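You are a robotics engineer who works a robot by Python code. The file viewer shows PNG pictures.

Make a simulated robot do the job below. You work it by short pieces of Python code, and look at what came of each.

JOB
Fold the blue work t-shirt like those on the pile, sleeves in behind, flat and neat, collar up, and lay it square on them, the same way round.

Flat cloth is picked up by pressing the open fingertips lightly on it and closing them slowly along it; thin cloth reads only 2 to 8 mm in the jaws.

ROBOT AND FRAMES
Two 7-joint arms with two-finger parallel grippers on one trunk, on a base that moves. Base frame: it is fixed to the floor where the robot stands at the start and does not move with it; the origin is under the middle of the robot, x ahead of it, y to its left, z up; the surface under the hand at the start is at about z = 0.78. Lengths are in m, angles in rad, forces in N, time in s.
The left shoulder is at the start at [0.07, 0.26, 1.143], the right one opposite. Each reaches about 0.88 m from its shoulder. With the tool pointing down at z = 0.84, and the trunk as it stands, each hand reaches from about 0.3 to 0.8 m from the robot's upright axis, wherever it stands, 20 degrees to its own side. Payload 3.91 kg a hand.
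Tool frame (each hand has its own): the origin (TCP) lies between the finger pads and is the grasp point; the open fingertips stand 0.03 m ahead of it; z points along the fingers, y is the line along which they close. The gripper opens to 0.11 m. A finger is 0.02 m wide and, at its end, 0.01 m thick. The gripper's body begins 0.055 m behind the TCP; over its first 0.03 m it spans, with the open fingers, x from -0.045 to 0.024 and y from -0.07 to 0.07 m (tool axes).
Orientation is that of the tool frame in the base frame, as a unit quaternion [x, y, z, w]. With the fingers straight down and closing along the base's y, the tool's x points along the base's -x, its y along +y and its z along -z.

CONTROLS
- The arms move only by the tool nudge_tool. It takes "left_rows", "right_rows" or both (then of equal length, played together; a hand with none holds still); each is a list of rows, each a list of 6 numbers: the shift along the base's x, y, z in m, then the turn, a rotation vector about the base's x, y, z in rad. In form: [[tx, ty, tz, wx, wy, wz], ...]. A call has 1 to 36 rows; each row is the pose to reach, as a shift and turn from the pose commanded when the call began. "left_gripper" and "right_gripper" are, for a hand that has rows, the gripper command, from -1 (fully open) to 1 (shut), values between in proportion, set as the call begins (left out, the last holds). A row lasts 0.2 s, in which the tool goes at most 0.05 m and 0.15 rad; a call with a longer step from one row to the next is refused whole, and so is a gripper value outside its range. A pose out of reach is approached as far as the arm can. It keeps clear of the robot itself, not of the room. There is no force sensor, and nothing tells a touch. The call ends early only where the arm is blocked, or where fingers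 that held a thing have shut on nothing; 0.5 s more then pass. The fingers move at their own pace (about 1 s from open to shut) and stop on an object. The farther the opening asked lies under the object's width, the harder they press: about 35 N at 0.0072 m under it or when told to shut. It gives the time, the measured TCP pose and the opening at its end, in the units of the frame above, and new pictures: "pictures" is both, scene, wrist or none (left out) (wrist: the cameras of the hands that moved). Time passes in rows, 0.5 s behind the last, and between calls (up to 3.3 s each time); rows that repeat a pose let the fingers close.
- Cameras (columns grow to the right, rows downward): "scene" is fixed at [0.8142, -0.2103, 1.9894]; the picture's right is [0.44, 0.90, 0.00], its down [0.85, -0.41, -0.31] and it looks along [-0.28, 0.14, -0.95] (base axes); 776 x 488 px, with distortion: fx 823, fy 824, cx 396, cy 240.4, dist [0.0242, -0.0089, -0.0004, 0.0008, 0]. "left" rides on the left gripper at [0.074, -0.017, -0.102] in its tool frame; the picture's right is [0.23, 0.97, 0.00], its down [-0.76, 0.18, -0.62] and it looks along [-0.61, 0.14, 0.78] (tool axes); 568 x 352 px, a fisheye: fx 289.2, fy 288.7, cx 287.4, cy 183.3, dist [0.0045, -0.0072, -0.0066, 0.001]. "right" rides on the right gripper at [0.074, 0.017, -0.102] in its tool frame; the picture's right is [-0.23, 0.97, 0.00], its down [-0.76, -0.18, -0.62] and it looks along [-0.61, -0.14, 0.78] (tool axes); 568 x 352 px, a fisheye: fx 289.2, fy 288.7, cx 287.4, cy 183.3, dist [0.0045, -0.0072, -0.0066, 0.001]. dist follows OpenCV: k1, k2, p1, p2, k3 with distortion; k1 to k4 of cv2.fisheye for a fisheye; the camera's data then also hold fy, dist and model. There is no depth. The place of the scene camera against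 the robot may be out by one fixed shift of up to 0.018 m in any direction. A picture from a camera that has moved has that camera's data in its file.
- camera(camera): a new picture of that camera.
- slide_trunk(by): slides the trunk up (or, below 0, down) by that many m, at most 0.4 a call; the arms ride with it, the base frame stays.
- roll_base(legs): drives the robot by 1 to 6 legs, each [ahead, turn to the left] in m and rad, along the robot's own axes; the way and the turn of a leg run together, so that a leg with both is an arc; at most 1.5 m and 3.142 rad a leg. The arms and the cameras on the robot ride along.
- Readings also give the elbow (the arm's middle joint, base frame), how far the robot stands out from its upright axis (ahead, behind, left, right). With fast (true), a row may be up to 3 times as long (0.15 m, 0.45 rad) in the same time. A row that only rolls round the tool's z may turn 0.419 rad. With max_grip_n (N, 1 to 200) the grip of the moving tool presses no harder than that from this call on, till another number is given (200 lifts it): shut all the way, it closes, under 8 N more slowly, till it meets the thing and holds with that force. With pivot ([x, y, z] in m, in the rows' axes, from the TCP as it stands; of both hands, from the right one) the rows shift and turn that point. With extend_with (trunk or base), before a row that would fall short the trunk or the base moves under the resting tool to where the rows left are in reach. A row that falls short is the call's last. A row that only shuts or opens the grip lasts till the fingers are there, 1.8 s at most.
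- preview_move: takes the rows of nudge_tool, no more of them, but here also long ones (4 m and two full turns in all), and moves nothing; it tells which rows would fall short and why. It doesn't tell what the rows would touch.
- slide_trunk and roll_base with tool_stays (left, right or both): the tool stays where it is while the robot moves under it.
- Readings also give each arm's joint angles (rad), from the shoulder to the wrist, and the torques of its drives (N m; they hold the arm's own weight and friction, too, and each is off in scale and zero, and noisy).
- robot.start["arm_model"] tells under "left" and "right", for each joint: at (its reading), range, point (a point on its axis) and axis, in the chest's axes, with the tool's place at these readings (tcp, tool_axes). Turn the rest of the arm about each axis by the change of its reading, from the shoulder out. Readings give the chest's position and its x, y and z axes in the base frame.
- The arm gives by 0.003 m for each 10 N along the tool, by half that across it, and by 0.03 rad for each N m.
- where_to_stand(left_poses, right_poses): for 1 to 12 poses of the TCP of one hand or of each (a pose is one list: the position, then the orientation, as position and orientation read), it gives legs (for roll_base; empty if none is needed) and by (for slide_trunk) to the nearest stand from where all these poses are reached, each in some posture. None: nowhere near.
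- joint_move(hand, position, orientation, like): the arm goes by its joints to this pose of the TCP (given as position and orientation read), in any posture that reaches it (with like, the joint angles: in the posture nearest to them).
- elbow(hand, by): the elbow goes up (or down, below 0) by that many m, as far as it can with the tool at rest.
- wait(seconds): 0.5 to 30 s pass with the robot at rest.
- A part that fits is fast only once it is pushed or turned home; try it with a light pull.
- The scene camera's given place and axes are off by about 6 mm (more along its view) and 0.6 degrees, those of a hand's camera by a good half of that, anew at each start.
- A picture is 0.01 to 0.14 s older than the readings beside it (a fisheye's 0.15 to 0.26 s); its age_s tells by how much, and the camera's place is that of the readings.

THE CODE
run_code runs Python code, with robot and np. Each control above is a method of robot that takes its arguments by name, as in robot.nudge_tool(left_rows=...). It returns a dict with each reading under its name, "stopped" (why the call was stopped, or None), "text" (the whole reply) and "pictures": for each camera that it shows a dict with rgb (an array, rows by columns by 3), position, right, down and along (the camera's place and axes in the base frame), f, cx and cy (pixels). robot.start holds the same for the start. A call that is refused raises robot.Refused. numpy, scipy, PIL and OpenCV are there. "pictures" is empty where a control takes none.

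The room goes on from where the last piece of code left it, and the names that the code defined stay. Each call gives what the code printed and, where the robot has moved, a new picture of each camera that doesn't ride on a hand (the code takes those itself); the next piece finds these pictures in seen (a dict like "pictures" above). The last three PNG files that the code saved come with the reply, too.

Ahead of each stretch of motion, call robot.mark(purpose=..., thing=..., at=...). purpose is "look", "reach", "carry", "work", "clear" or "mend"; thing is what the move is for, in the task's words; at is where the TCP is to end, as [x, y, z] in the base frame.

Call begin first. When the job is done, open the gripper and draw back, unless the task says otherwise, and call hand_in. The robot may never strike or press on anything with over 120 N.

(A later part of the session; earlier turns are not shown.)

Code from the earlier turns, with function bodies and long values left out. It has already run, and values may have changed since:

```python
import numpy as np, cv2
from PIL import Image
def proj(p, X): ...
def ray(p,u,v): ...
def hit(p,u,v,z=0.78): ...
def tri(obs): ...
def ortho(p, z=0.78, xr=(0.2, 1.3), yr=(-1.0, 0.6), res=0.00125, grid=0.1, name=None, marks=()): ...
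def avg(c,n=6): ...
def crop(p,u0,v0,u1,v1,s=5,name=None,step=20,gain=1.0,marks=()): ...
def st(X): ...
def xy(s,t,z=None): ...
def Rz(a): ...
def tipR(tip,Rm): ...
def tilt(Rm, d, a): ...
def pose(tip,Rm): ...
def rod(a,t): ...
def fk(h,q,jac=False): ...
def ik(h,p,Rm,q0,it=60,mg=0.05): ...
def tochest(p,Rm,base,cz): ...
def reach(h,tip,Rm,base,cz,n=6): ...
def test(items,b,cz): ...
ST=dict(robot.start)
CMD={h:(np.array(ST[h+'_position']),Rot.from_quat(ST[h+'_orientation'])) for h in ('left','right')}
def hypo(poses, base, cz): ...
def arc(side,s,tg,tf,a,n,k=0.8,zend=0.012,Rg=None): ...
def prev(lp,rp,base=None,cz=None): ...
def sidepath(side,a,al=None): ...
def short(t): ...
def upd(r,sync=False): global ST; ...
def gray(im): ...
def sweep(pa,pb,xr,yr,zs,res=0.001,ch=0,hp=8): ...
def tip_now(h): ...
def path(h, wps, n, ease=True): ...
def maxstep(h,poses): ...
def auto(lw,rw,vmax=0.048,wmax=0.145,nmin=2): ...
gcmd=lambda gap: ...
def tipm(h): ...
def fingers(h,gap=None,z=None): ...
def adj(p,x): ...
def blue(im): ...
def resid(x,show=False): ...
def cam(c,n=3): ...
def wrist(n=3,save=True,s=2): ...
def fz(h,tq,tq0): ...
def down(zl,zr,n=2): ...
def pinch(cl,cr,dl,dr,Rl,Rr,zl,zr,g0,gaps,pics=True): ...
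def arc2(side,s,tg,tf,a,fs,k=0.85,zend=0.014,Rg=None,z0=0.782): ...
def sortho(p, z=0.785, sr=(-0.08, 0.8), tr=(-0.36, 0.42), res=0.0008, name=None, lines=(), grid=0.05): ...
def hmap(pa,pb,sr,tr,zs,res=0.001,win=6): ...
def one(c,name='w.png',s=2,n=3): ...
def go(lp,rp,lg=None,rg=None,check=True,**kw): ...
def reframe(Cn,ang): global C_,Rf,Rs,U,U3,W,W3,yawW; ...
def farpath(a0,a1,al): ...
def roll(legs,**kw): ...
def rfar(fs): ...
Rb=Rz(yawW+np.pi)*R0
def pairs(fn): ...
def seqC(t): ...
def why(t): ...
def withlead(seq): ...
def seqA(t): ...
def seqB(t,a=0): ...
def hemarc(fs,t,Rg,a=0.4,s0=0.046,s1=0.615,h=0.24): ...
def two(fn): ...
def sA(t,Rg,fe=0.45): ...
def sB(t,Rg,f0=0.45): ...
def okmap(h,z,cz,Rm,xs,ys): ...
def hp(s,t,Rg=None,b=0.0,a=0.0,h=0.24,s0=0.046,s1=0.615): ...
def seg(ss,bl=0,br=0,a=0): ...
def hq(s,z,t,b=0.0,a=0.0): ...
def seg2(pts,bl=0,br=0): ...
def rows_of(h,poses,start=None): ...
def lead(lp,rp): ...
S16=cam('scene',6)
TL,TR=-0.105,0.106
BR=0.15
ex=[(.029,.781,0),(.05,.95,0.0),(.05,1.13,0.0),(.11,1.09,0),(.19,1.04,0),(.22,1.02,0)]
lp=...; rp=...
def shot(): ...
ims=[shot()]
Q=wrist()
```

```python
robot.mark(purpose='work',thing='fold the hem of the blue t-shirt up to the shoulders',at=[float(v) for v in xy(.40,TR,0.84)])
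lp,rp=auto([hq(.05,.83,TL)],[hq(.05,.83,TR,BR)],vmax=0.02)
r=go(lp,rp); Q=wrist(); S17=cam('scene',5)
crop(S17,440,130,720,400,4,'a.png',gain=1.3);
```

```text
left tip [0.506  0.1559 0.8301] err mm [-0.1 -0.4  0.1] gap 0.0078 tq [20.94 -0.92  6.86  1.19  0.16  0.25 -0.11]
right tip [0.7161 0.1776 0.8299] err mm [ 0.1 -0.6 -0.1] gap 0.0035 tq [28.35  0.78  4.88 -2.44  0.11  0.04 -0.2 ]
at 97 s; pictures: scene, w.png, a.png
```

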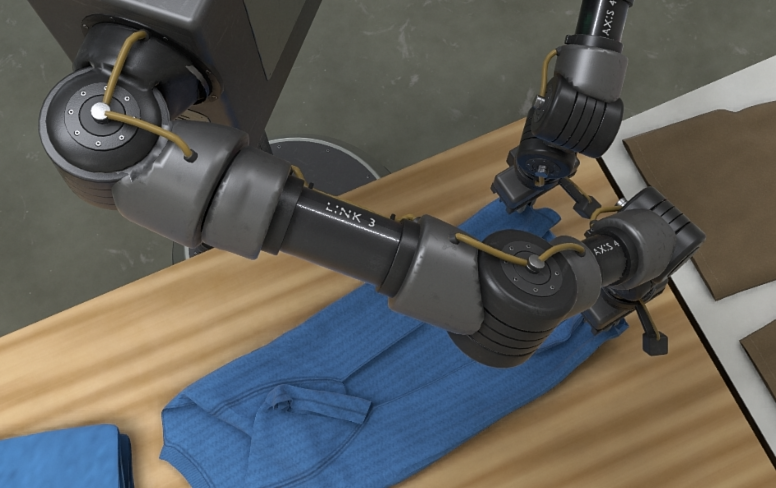

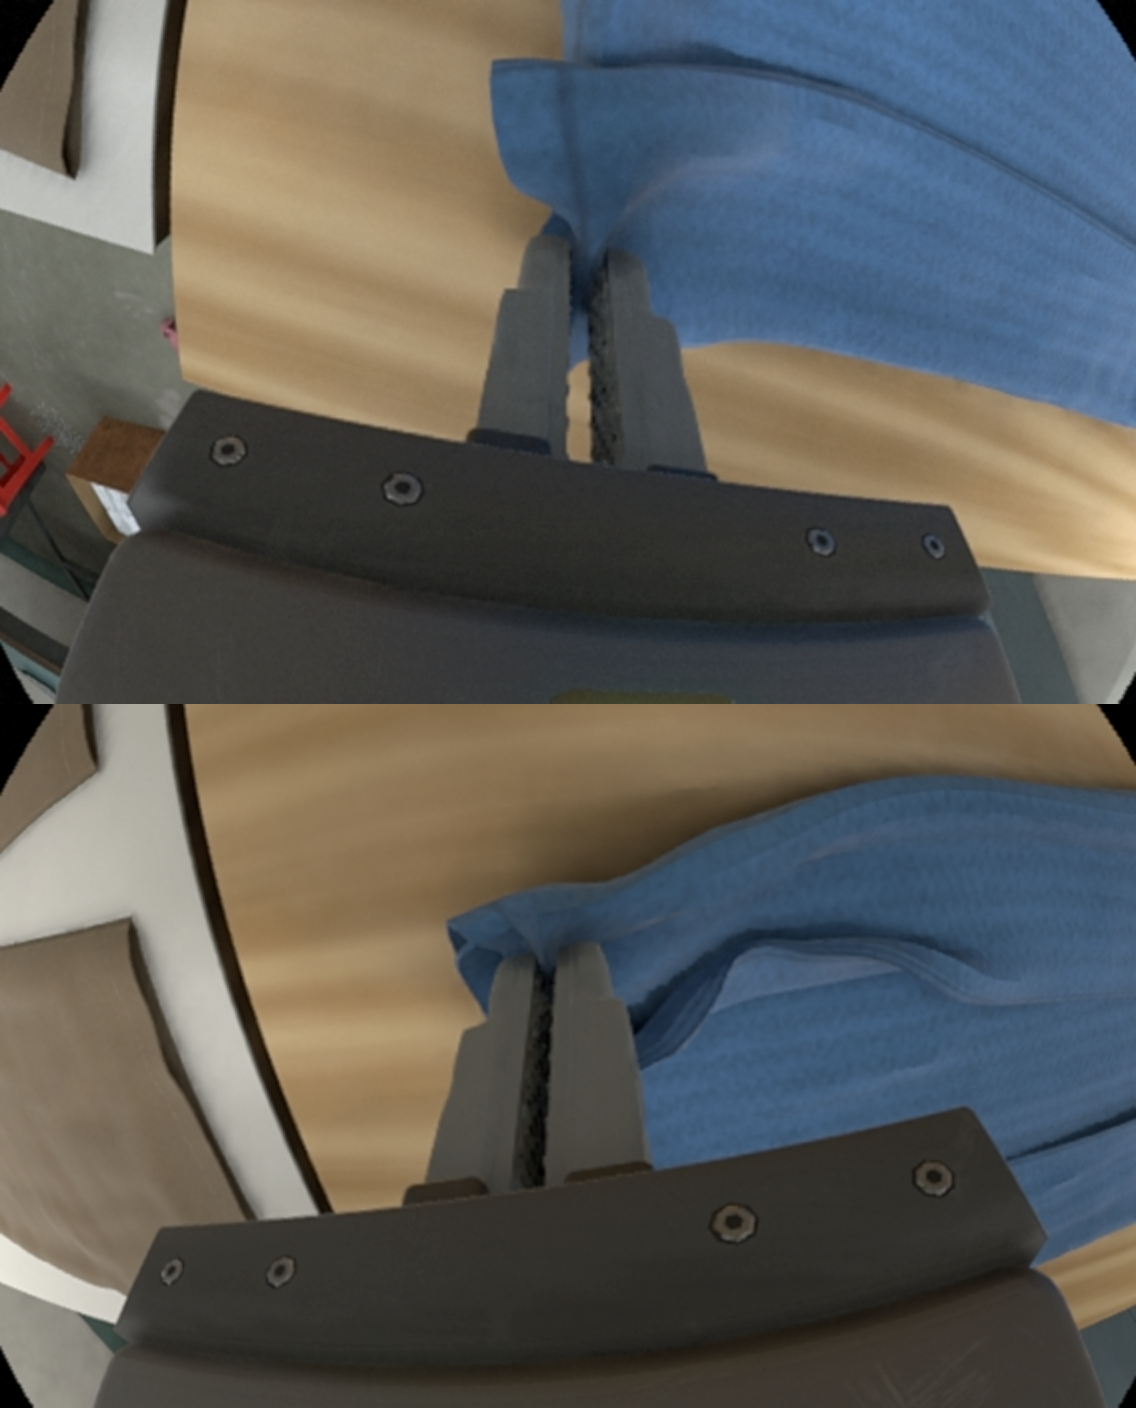

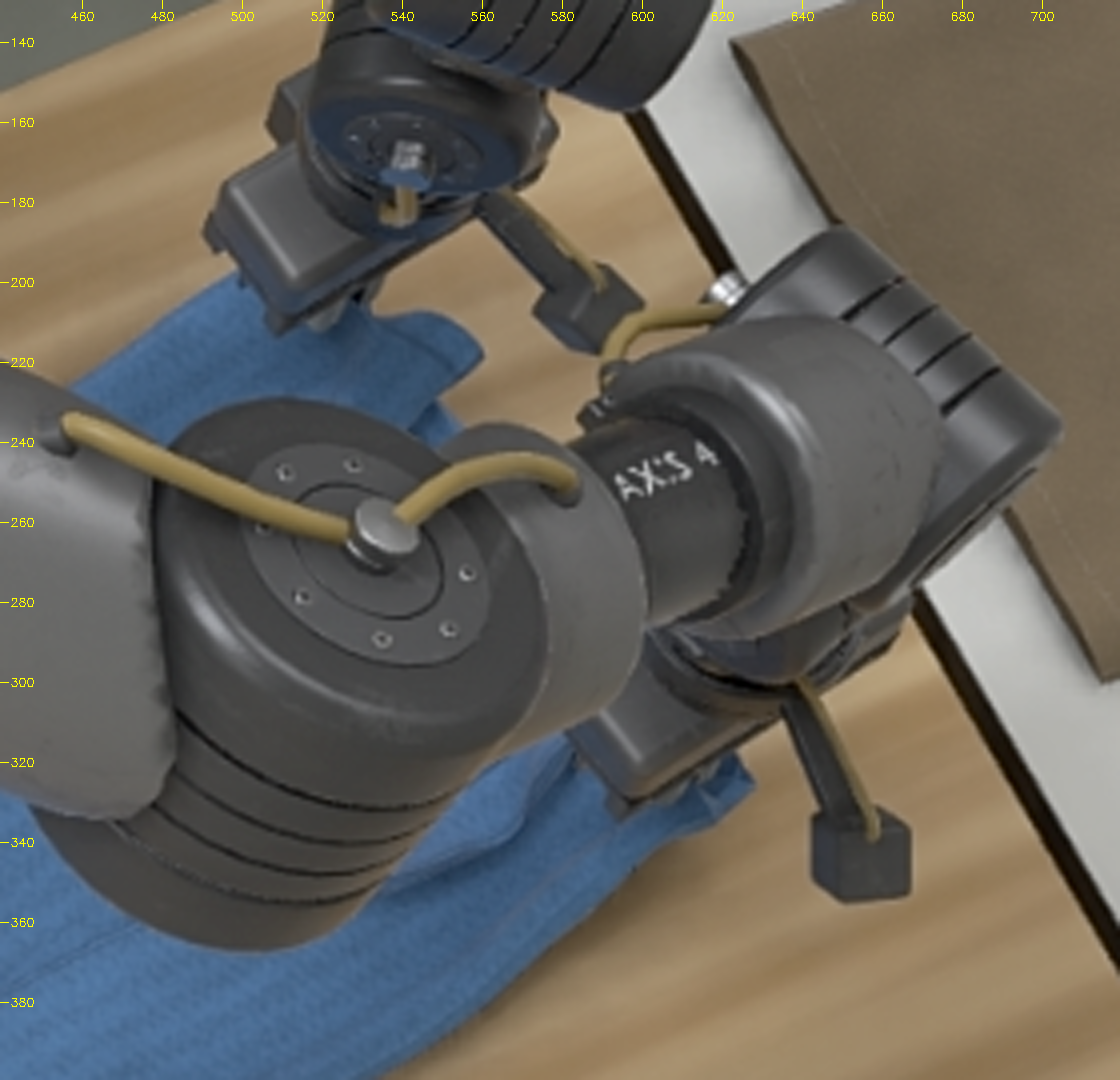

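```python
robot.mark(purpose='mend',thing='far hem corner, to grip all its layers',at=[float(v) for v in xy(.031,TR+.003,0.812)])
for b in (0.0,0.05,0.1):
    print(b,why(prev(None,[hq(.046,.79,TR,b),hq(.028,.78,TR+.003,b),hq(.05,.78,TR+.003,b)])))
_,rp=auto(None,[hq(.044,.80,TR,0.12),hq(.042,.787,TR,0.1)],vmax=0.025)
r=go(None,rp)
r=go(None,path('right',[hq(.027,.788,TR+.002,0.07)],2),None,0.048)
q=one('right')
sortho(q,z=0.786,sr=(-0.04,0.14),tr=(0.04,0.17),res=0.0002,name='b.png',grid=0.01);
```

```text
0.0 OK
0.05 OK
0.1 OK
right tip [0.7154 0.1859 0.7873] err mm [ 0.3 -0.2  0.3] gap 0.0035 tq [26.02  0.    3.15 -3.43  0.08  0.03 -0.12]
right tip [0.7157 0.2    0.787 ] err mm [ 0.1 -1.2 -1. ] gap 0.0484 tq [27.6   0.08  3.66 -3.45  0.3  -0.01 -0.14]
at 100 s; pictures: scene, w.png, b.png
```

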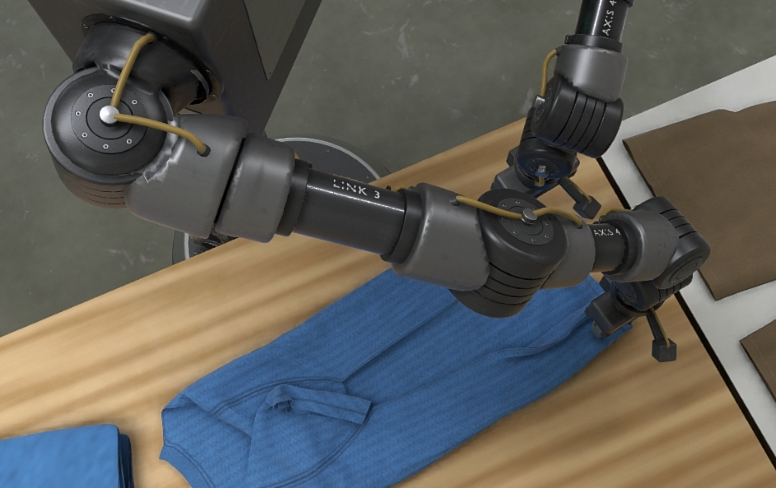

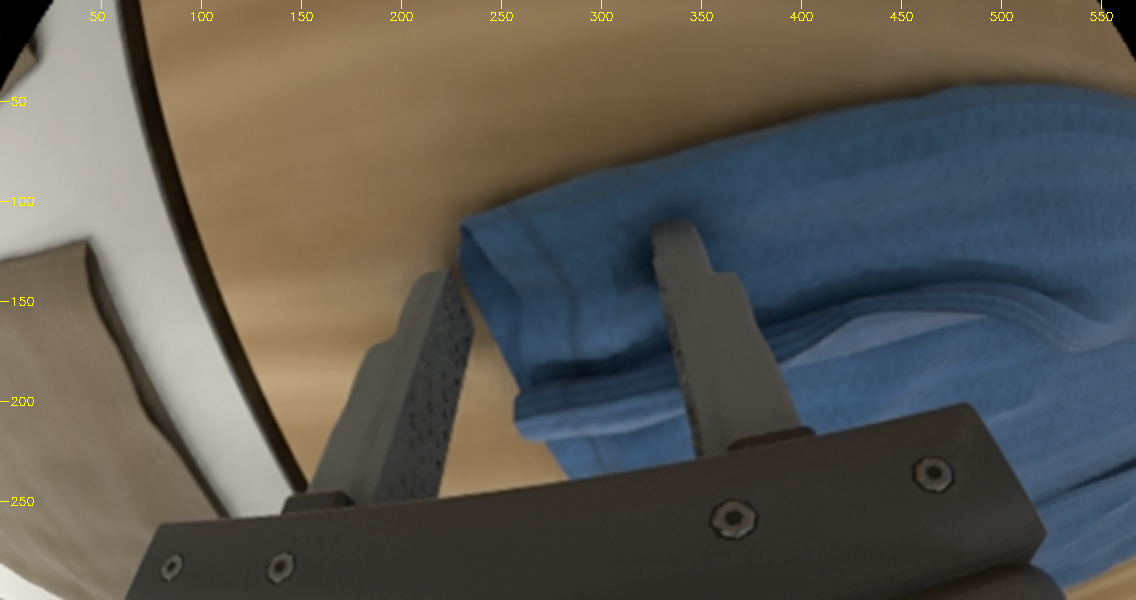

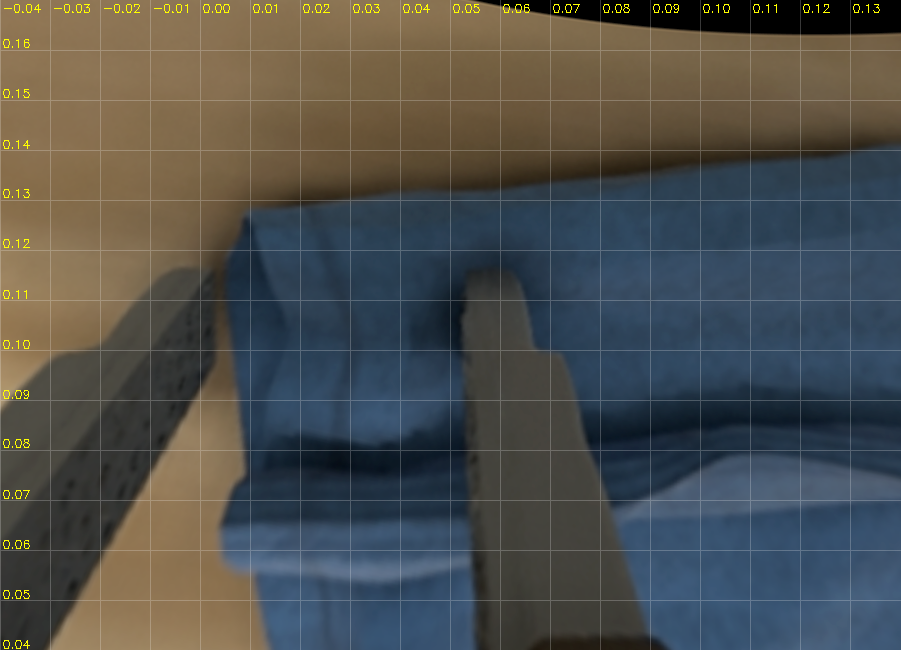

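```python
TRg=0.107
r=go(None,[hq(.031,.793,TRg,0.02,-0.03),hq(.0375,.792,TRg,0.0,-0.06),hq(.0375,.785,TRg,0.0,-0.06),hq(.0375,.7798,TRg,0.0,-0.06)],None,0.045)
def shot1(c='right'): return crop(cam(c,2),130,40,440,230,2,gain=1.4,step=1000)
ims=[shot1()]
for s_,g in ((.044,0.033),(.050,0.021),(.055,0.0)):
    r=go(None,[hq(s_,.780,TRg,0.0,-0.07)],None,g); ims.append(shot1())
Image.fromarray(np.vstack([np.hstack(ims[:2]),np.hstack(ims[2:])])).save('p.png')
```

```text
right tip [0.7164 0.1909 0.7832] err mm [0.7 0.2 3.4] gap 0.0449 tq [22.38  0.14  1.43 -4.57  0.5  -0.17 -0.14]
right tip [0.7168 0.1861 0.7831] err mm [0.5 1.9 3.1] gap 0.0328 tq [21.09 -0.26  1.21 -4.41 -0.1   0.17 -0.1 ]
right tip [0.7177 0.179  0.783 ] err mm [0.7 0.8 3. ] gap 0.0191 tq [21.73  0.22  1.47 -3.12 -0.29  0.17 -0.15]
right tip [0.7177 0.1744 0.7829] err mm [0.2 1.2 2.9] gap 0.007 tq [21.66  0.65  1.44 -3.73 -0.29  0.12 -0.23]
at 105 s; pictures: scene, p.png
```

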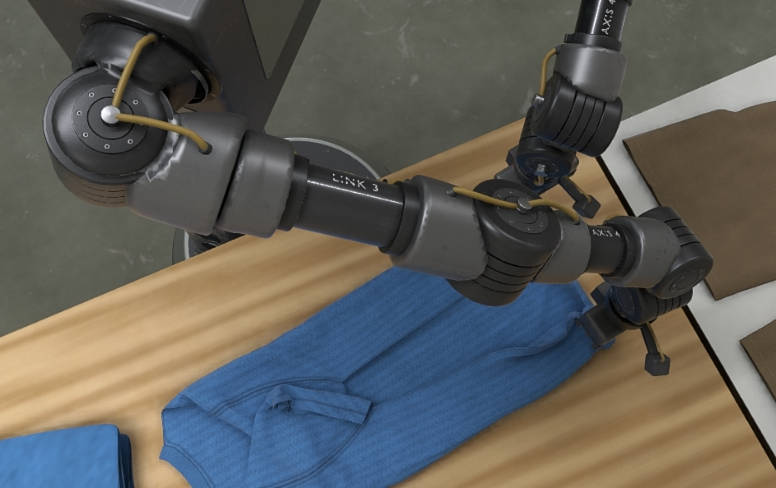

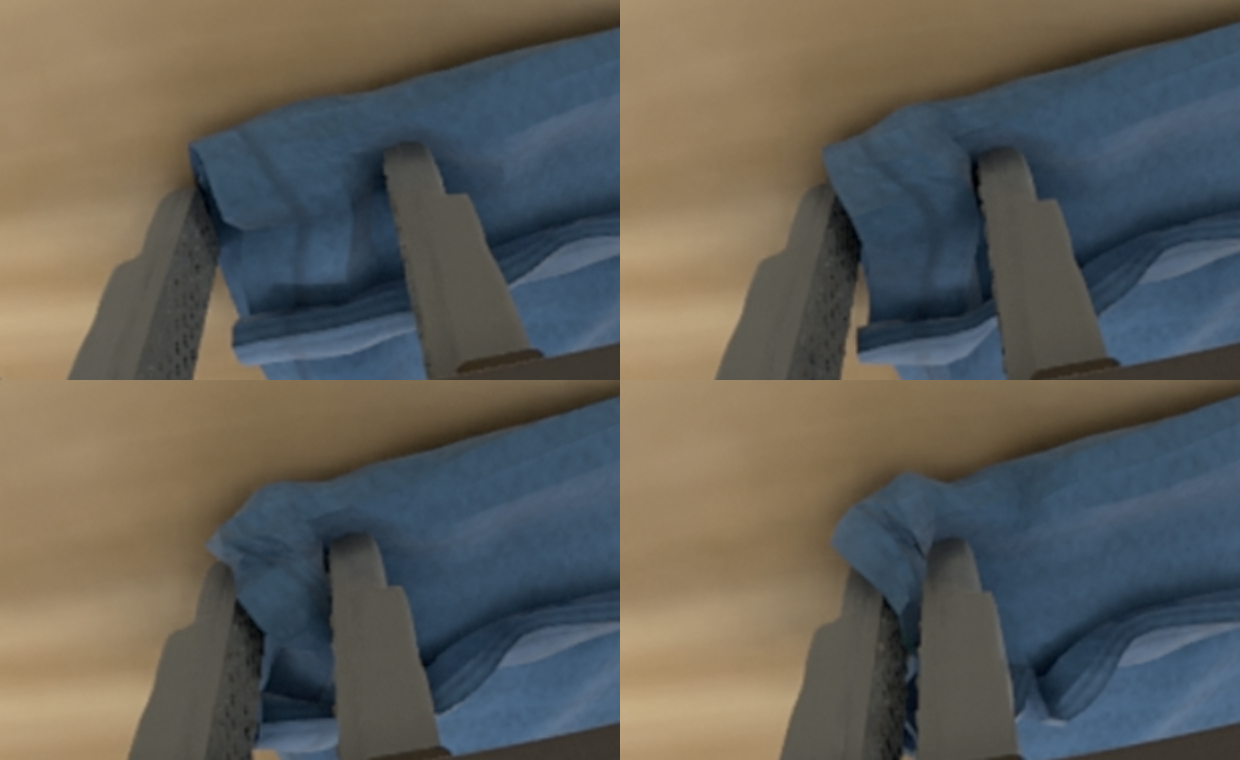

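```python
robot.mark(purpose='work',thing='fold the hem of the blue t-shirt up to the shoulders',at=[float(v) for v in xy(.40,TR,0.84)])
lp,rp=auto([hq(.05,.845,TL),hq(.05,.96,TL),hq(.05,1.11,TL)],[hq(.054,.835,TRg+.001,0.04,-0.03),hq(.053,.958,TRg+.002,0.1),hq(.053,1.11,TRg+.002,0.12)],vmax=0.035)
print(len(lp))
r=go(lp,rp); Q=wrist(); S18=cam('scene',5)
sortho(S18,z=0.787,sr=(-0.1,0.75),tr=(-0.22,0.22),res=0.0007,name='a.png',lines=(-.137,.137));
```

```text
12
left tip [0.5061 0.1552 1.11  ] err mm [-0.  -1.1  0. ] gap 0.0078 tq [20.22  3.8   7.27 -1.86  0.08  0.2  -0.05]
right tip [0.7186 0.1751 1.1098] err mm [-0.7 -0.4 -0.2] gap 0.0066 tq [27.98  1.94  5.5  -6.11 -0.03  0.05 -0.12]
at 111 s; pictures: scene, w.png, a.png
```

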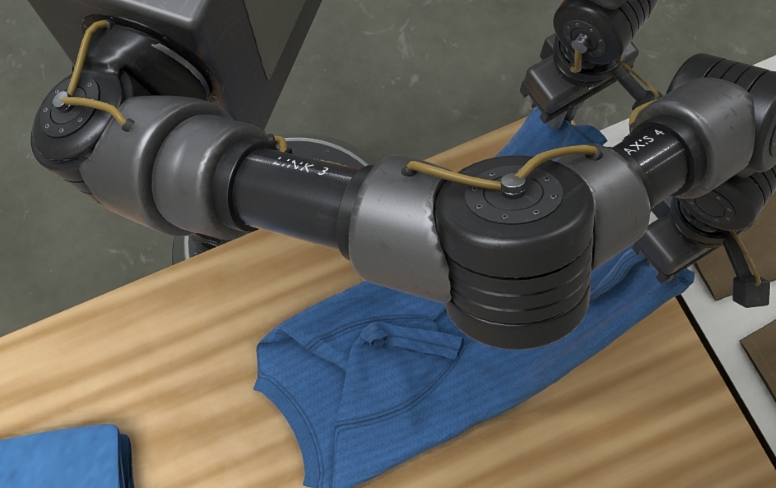

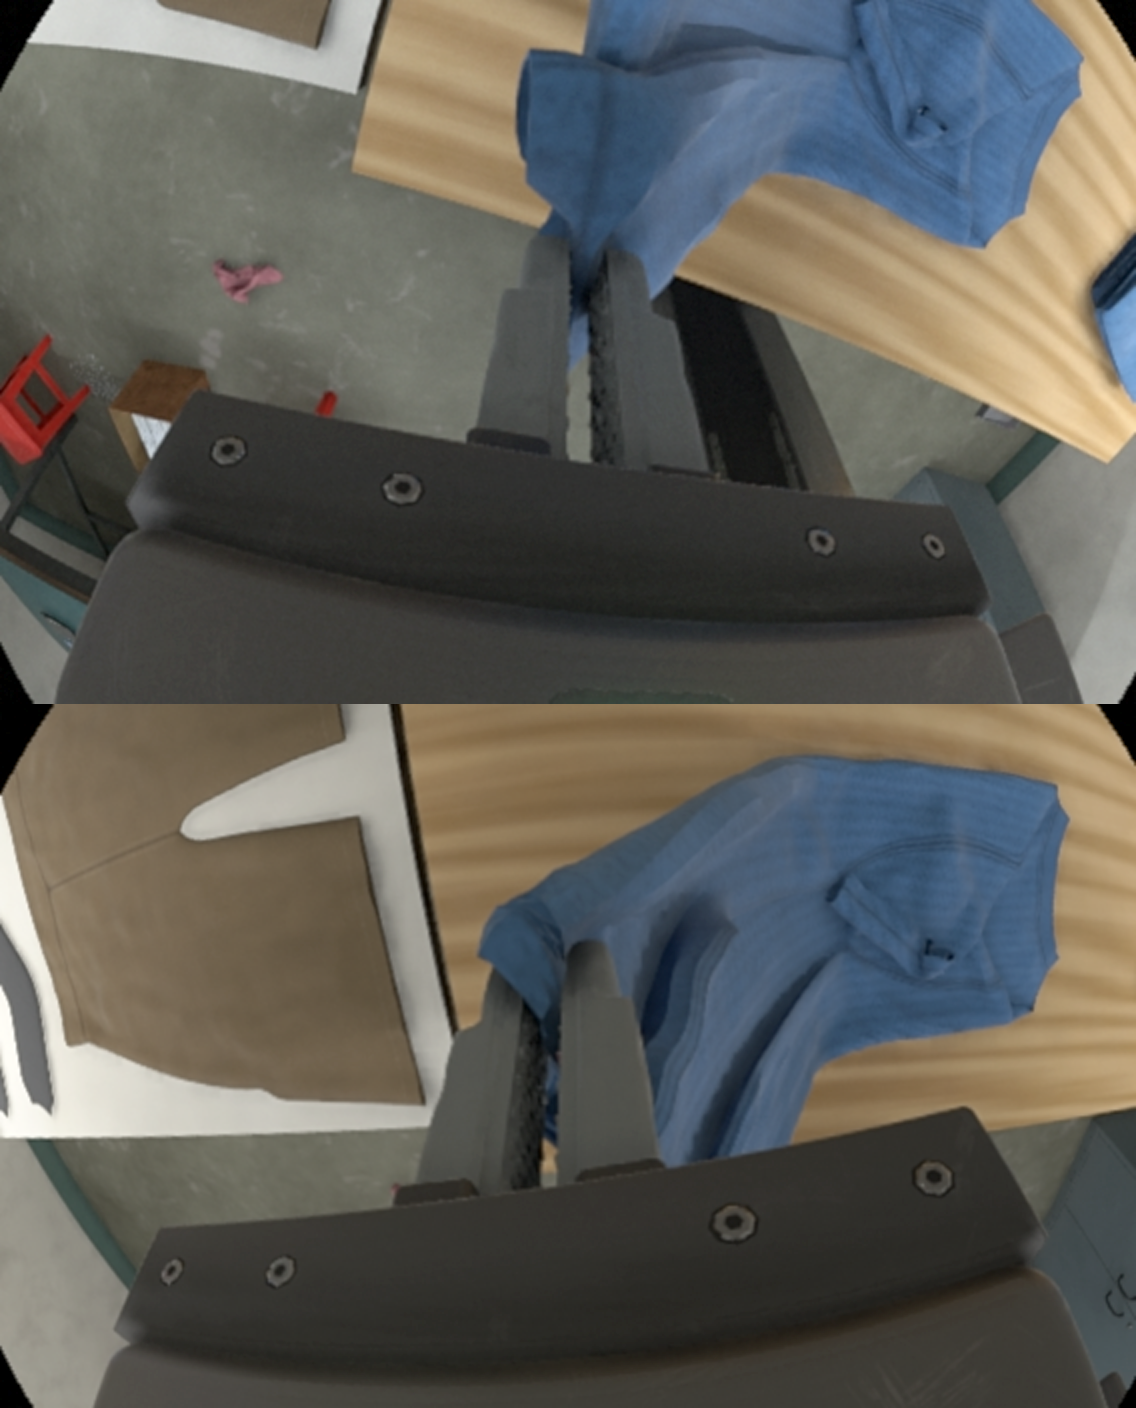

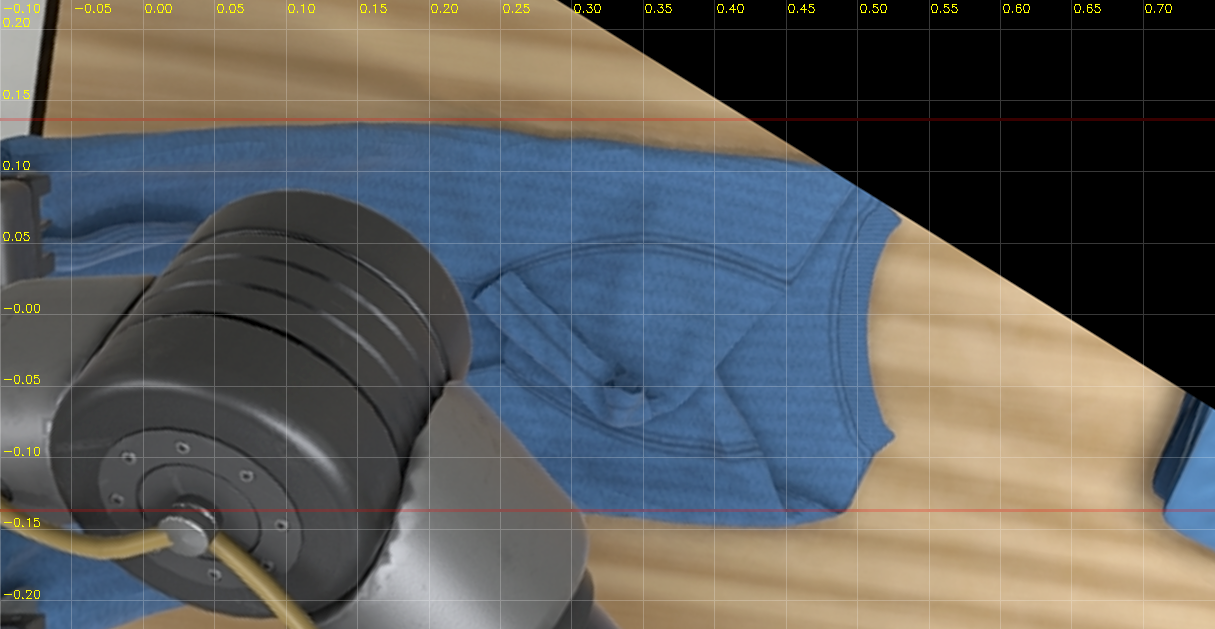

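```python
print(ST['clock'],ST['robot x, y, heading'],st(tipm('left')),st(tipm('right')),ST['left_finger_gap'],ST['right_finger_gap'])
bx,by,bth=ST['robot x, y, heading']
def arcpts(D,ss):
    m=0.331-D; L=0.281; out=[]
    for s in ss:
        c=(s-m)/L; out.append((s,0.785+0.025+0.255*(1-c*c) if c>0 else 1.065+ (1.11-1.065)*(m-s)/(m-0.05),-0.014*max(0,(s-0.2)/0.28)))
    return out
def both(pts,al=0,ar=0,br=0.1): return [hq(s,z,TL+dt,0,al) for s,z,dt in pts],[hq(s,z,TRg+.002+dt,br,ar) for s,z,dt in pts]
print(why(prev(*both(arcpts(0.155,[.1,.15,.2,.22,.24,.26,.28])))))
for D in (0.155,0.20):
    e=0.612-D
    for th in (6,9,12,15):
        print(D,th,[(s0,why(prev(*both(arcpts(D,[s0,.3,.35,e-.04,e]),br=0),(bx,by,np.radians(th)),1.323))) for s0 in (0.2,0.24)])
```

```text
109.1 [0.2, -0.1565, 0.771] [ 0.0511 -0.1051] [0.0533 0.1083] 0.0078 0.0066
l:6,7(joint 2, 5 at its end  0.023)
0.155 6 [(0.2, 'l:5(the arm would meet the 0.007);r:1(joint 2 at its end (1  0.021)'), (0.24, 'l:5(the arm would meet the 0.007)')]
0.155 9 [(0.2, 'l:5(the arm would meet the 0.032)'), (0.24, 'l:5(the arm would meet the 0.032)')]
0.155 12 [(0.2, 'l:5(the arm would meet the 0.056)'), (0.24, 'l:5(the arm would meet the 0.056)')]
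0.155 15 [(0.2, 'l:5(joint 2, 5 at its end  0.079)'), (0.24, 'l:5(joint 2, 5 at its end  0.079)')]
0.2 6 [(0.2, 'r:1(joint 2 at its end (1  0.021)'), (0.24, 'OK')]
0.2 9 [(0.2, 'OK'), (0.24, 'OK')]
0.2 12 [(0.2, 'OK'), (0.24, 'OK')]
0.2 15 [(0.2, 'l:5(the arm would meet the 0.02)'), (0.24, 'l:5(the arm would meet the 0.02)')]
at 116 s; pictures: scene
```

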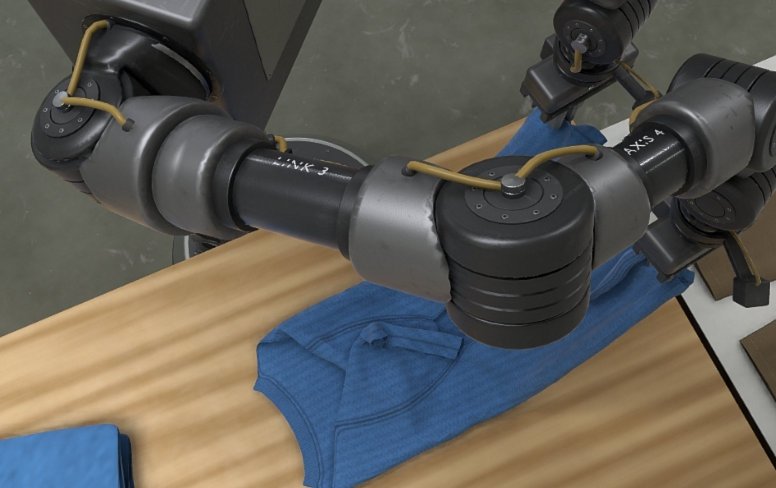

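```python
def arcpts(D,ss):
    m=0.331-D; L=0.281; out=[]
    for s in ss:
        c=(s-m)/L; out.append((s,0.812+0.225*(1-c*c),-0.014*max(0,(s-0.15)/0.25)))
    return out
pts=[(.04,1.14,0),(.036,1.153,0),(.06,1.115,0)]+arcpts(0.208,[.125,.18,.225])
lw,rw=both(pts)
lp,rp=auto(lw,rw,vmax=0.035)
print(len(lp),why(prev(lp,rp)))
for th in (7,9,11): print(th,why(prev(*both(arcpts(0.208,[.225,.3,.35,.38,.404]),br=0.05),(bx,by,np.radians(th)),1.323)))
r=go(lp,rp); Q=wrist(); S19=cam('scene',5)
sortho(S19,z=0.787,sr=(-0.1,0.75),tr=(-0.22,0.22),res=0.0007,name='a.png',lines=(-.137,.137));
```

```text
15 OK
7 OK
9 OK
11 OK
left tip [ 0.5195 -0.0186  1.0077] err mm [-0.6 -0.4  0.3] gap 0.0078 tq [17.49  4.65  7.32 -0.84  0.19  0.25 -0.02]
right tip [0.7324 0.0027 1.0068] err mm [-0.5 -1.2 -0.5] gap 0.0066 tq [23.85  0.32  6.21 -3.28 -0.18  0.13 -0.14]
at 121 s; pictures: scene, w.png, a.png
```

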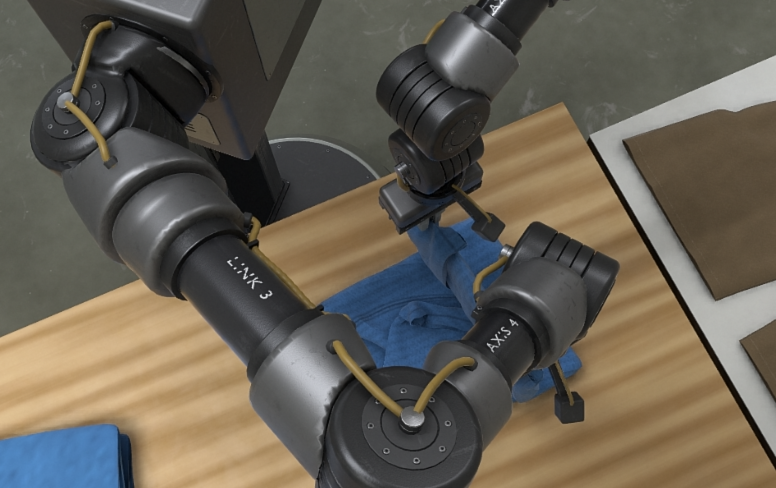

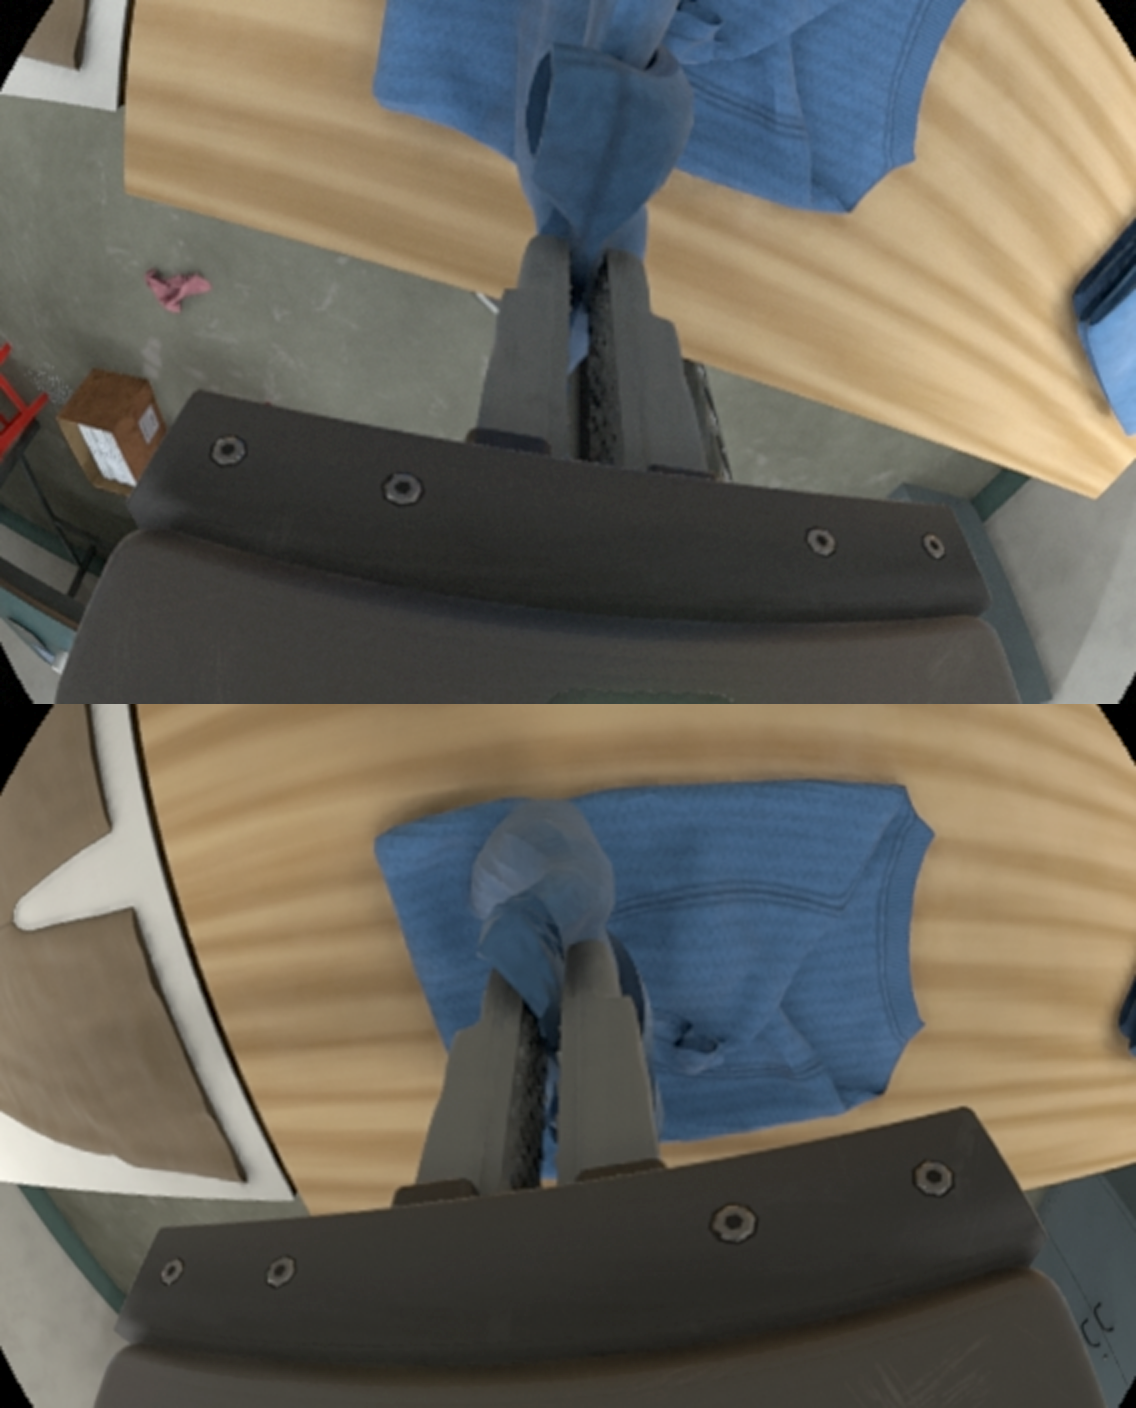

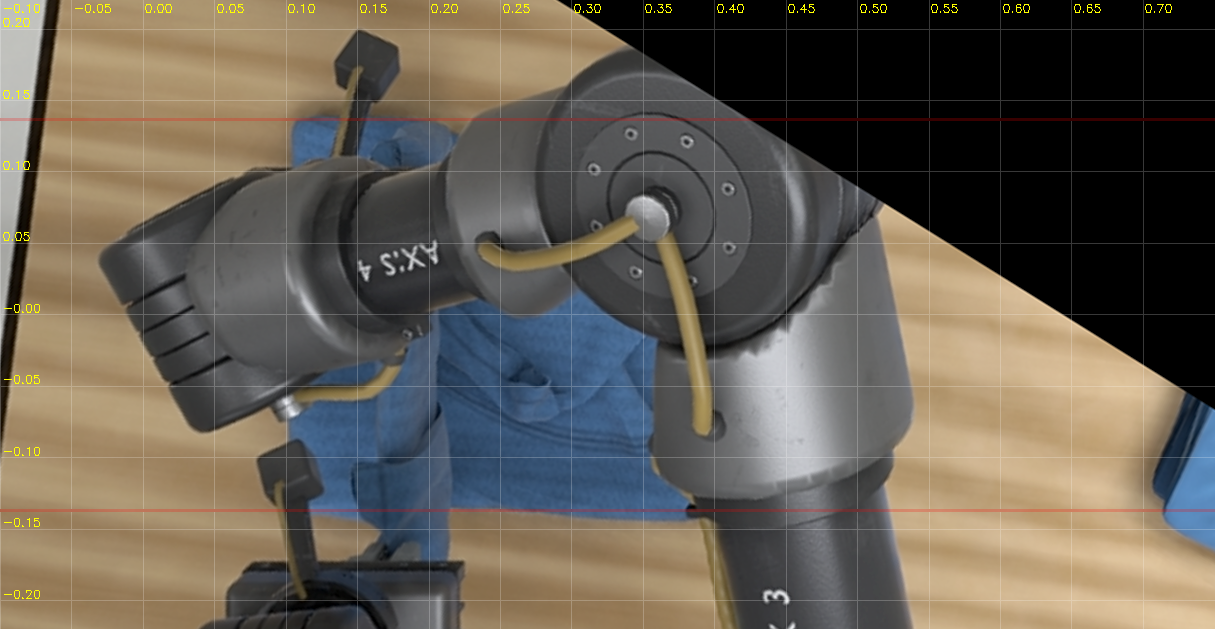

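```python
for n,(c,u,v,z) in dict(neck_n=('left',457,80,.783),sh_n=('left',425,106,.786),fold_n=('left',188,50,.80),neck_f=('right',467,65,.783),sh_f=('right',452,41,.785),neck_n2=('right',462,160,.783),sh_n2=('right',441,195,.786),fold_f=('right',188,68,.80)).items():
    print(n,st(hit(Q[c],u,v,z)))
keep={h:CMD[h] for h in CMD}
r=roll([[0.0,float(np.radians(10)-bth)]],tool_stays='both')
print(r['text'])
print(st(tipm('left')),st(tipm('right')))
```

```text
neck_n [ 0.461 -0.08 ]
sh_n [ 0.4279 -0.1336]
fold_n [ 0.106  -0.1314]
neck_f [0.4655 0.0694]
sh_f [0.4423 0.1042]
neck_n2 [ 0.4615 -0.0799]
sh_n2 [ 0.426  -0.1378]
fold_f [0.11   0.1346]
base [0.1937, -0.1584, 0.19] stopped None tips [ 0.5192 -0.016   1.0073] [0.731  0.0078 1.0069]
clock: 126.4
left_position: [0.5194, -0.0159, 1.0373]
left_orientation: [0.998, 0.057, -0.003, 0.001]
left_finger_gap: 0.0078
left_joint angles: [1.747, 0.115, -1.873, 2.304, -1.241, -0.049, 0.51]
left_joint torques: [18.27, 2.4, 6.46, 0.35, 0.13, 0.31, -0.03]
left_elbow: [0.584, 0.196, 1.381]
right_position: [0.7281, 0.0075, 1.0368]
right_orientation: [0.997, 0.053, 0.048, -0.003]
right_finger_gap: 0.0066
right_joint angles: [1.798, -0.264, -2.107, 1.225, -1.073, 0.304, 0.038]
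right_joint torques: [25.27, 3.66, 4.48, -5.58, 0.13, 0.02, -0.11]
right_elbow: [0.638, -0.211, 1.388]
trunk travel left (down, up): [-0.833, 0.107]
robot x, y, heading: [0.1937, -0.1584, 0.19]
stands out: [0.64, 0.28, 0.35, 0.33]
chest position: [0.1979, -0.1554, 1.3229]
chest axes: [[0.9826, 0.1856, -0.0002], [-0.1856, 0.9826, 0.0], [0.0002, 0.0001, 1.0]]
[ 0.2227 -0.1098] [0.2209 0.1033]
at 127 s; pictures: scene
```

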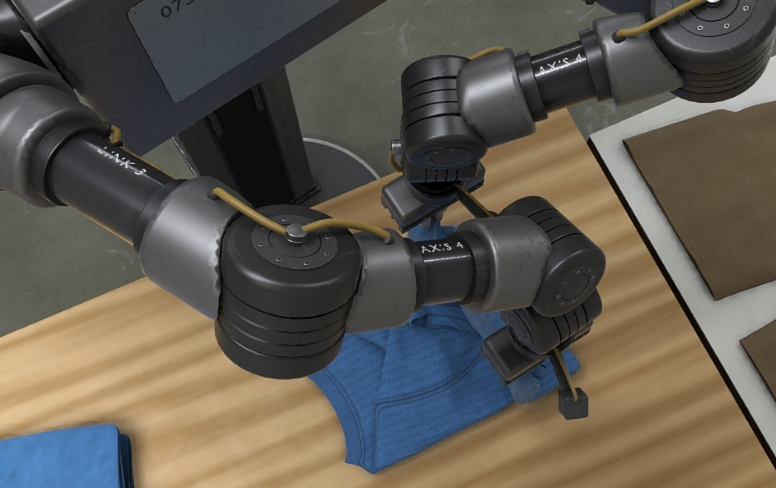

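```python
def fin(al,ar):
    pts=arcpts(0.22,[.29,.345,.39])
    lw=[hq(s,z+(0.003 if i==2 else 0),TL+dt*0.5,0,al*(i+1)/3) for i,(s,z,dt) in enumerate(pts)]
    rw=[hq(s+0.002,z+(0.003 if i==2 else 0),TRg+dt*0.7,0.05,ar*(i+1)/3) for i,(s,z,dt) in enumerate(pts)]
    return auto(lw,rw,vmax=0.035)
best=None
for al,ar in ((0.4,0.4),(0.3,0.4),(0.2,0.4),(0.1,0.3),(0,0.2),(0,0)):
    w=why(prev(*fin(al,ar))); print(al,ar,w)
    if w=='OK' and best is None: best=(al,ar)
print(best)
AL,AR=best
lp,rp=fin(AL,AR)
r=go(lp,rp); Q=wrist(); S20=cam('scene',5)
sortho(S20,z=0.80,sr=(0.0,0.6),tr=(-0.22,0.22),res=0.0006,name='a.png',lines=(-.137,.137));
```

```text
0.4 0.4 l:7,8,9,10(joint 2, 5 at its end  0.011)
0.3 0.4 l:8,9,10(joint 2, 5 at its end  0.013)
0.2 0.4 l:10(joint 2, 5 at its end  0.019)
0.1 0.3 OK
0 0.2 OK
0 0 OK
(0.1, 0.3)
left tip [ 0.5346 -0.1821  0.8179] err mm [-0.1  0.5 -0.2] gap 0.0078 tq [17.16 -2.53  6.53  1.45  0.05  0.14 -0.03]
right tip [ 0.7431 -0.1624  0.8183] err mm [0.1 0.5 0.1] gap 0.0066 tq [25.99  0.99  5.8   0.07  0.64  0.18 -0.06]
at 129 s; pictures: scene, w.png, a.png
```

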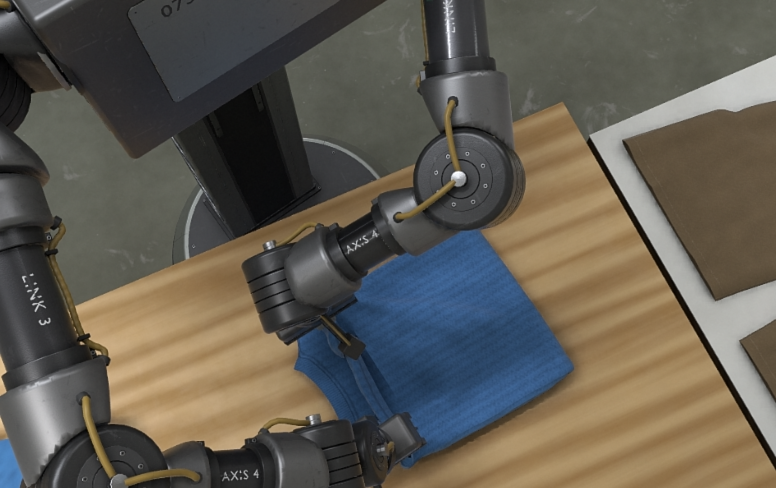

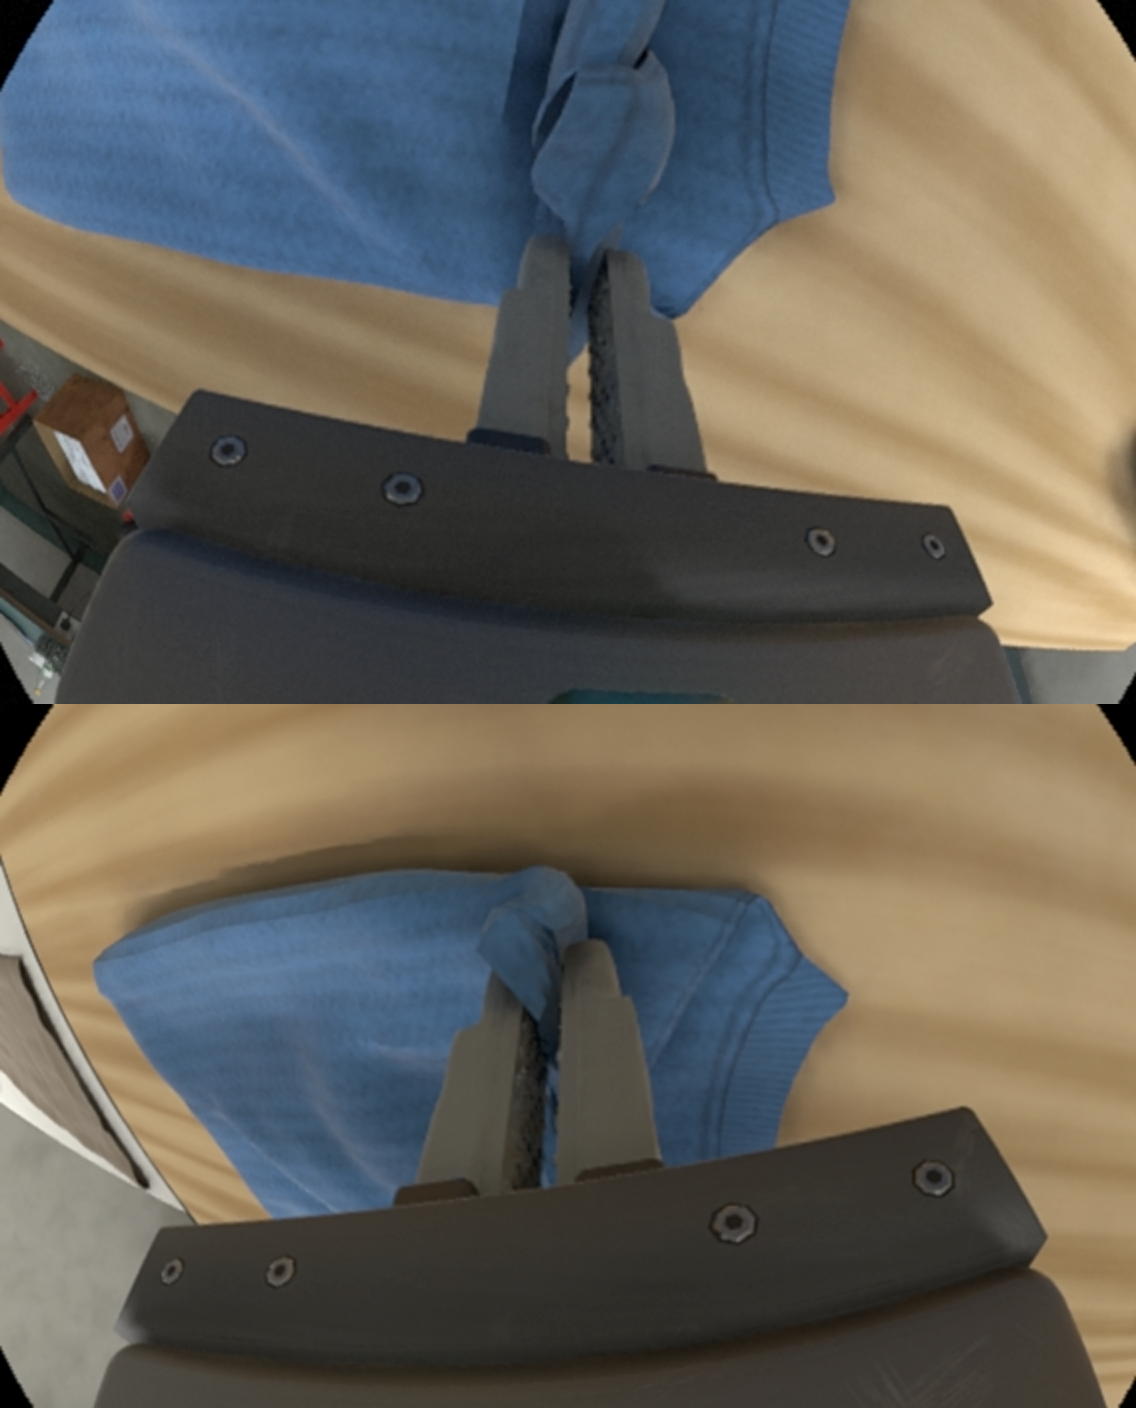

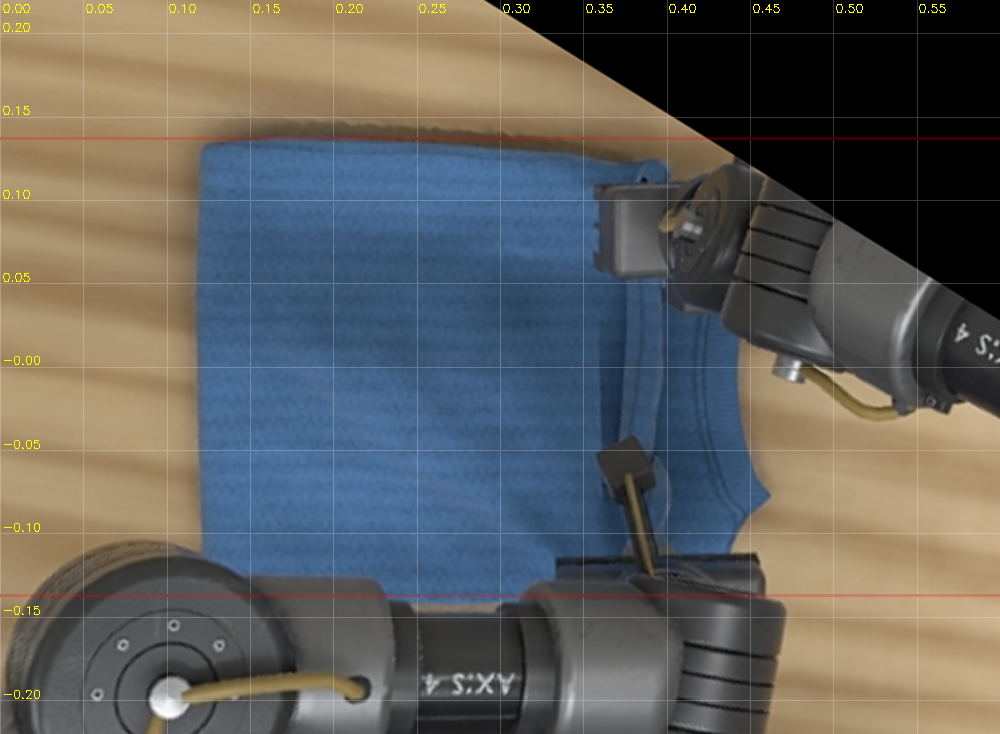

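```python
robot.mark(purpose='clear',thing='hem of the blue t-shirt',at=[float(v) for v in xy(.42,.097,0.88)])
lp=path('left',[hq(.403,.815,-.112,0,0.0)],2); rp=path('right',[hq(.405,.815,.097,0.05,0.15)],2)
print(why(prev(lp+[hq(.428,.813,-.112,0,-0.12),hq(.43,.87,-.112,0,-0.12)],rp+[hq(.43,.813,.097,0.05,0.05),hq(.43,.87,.097,0.05,0.0)])))
r=go(lp,rp,0.034,0.034); Q=wrist(); S20=cam('scene',3)
sortho(S20,z=0.80,sr=(0.0,0.6),tr=(-0.22,0.22),res=0.0006,name='a.png',lines=(-.137,.137));
```

```text
OK
left tip [ 0.5354 -0.1961  0.8155] err mm [-0.4 -0.6  0.5] gap 0.0335 tq [16.76 -2.57  6.83  1.53  0.21  0.23 -0.07]
right tip [ 0.7439 -0.1765  0.8156] err mm [ 0.1 -0.7  0.6] gap 0.0335 tq [25.79  0.46  5.43 -1.08  0.4   0.17 -0.26]
at 130 s; pictures: scene, w.png, a.png
```

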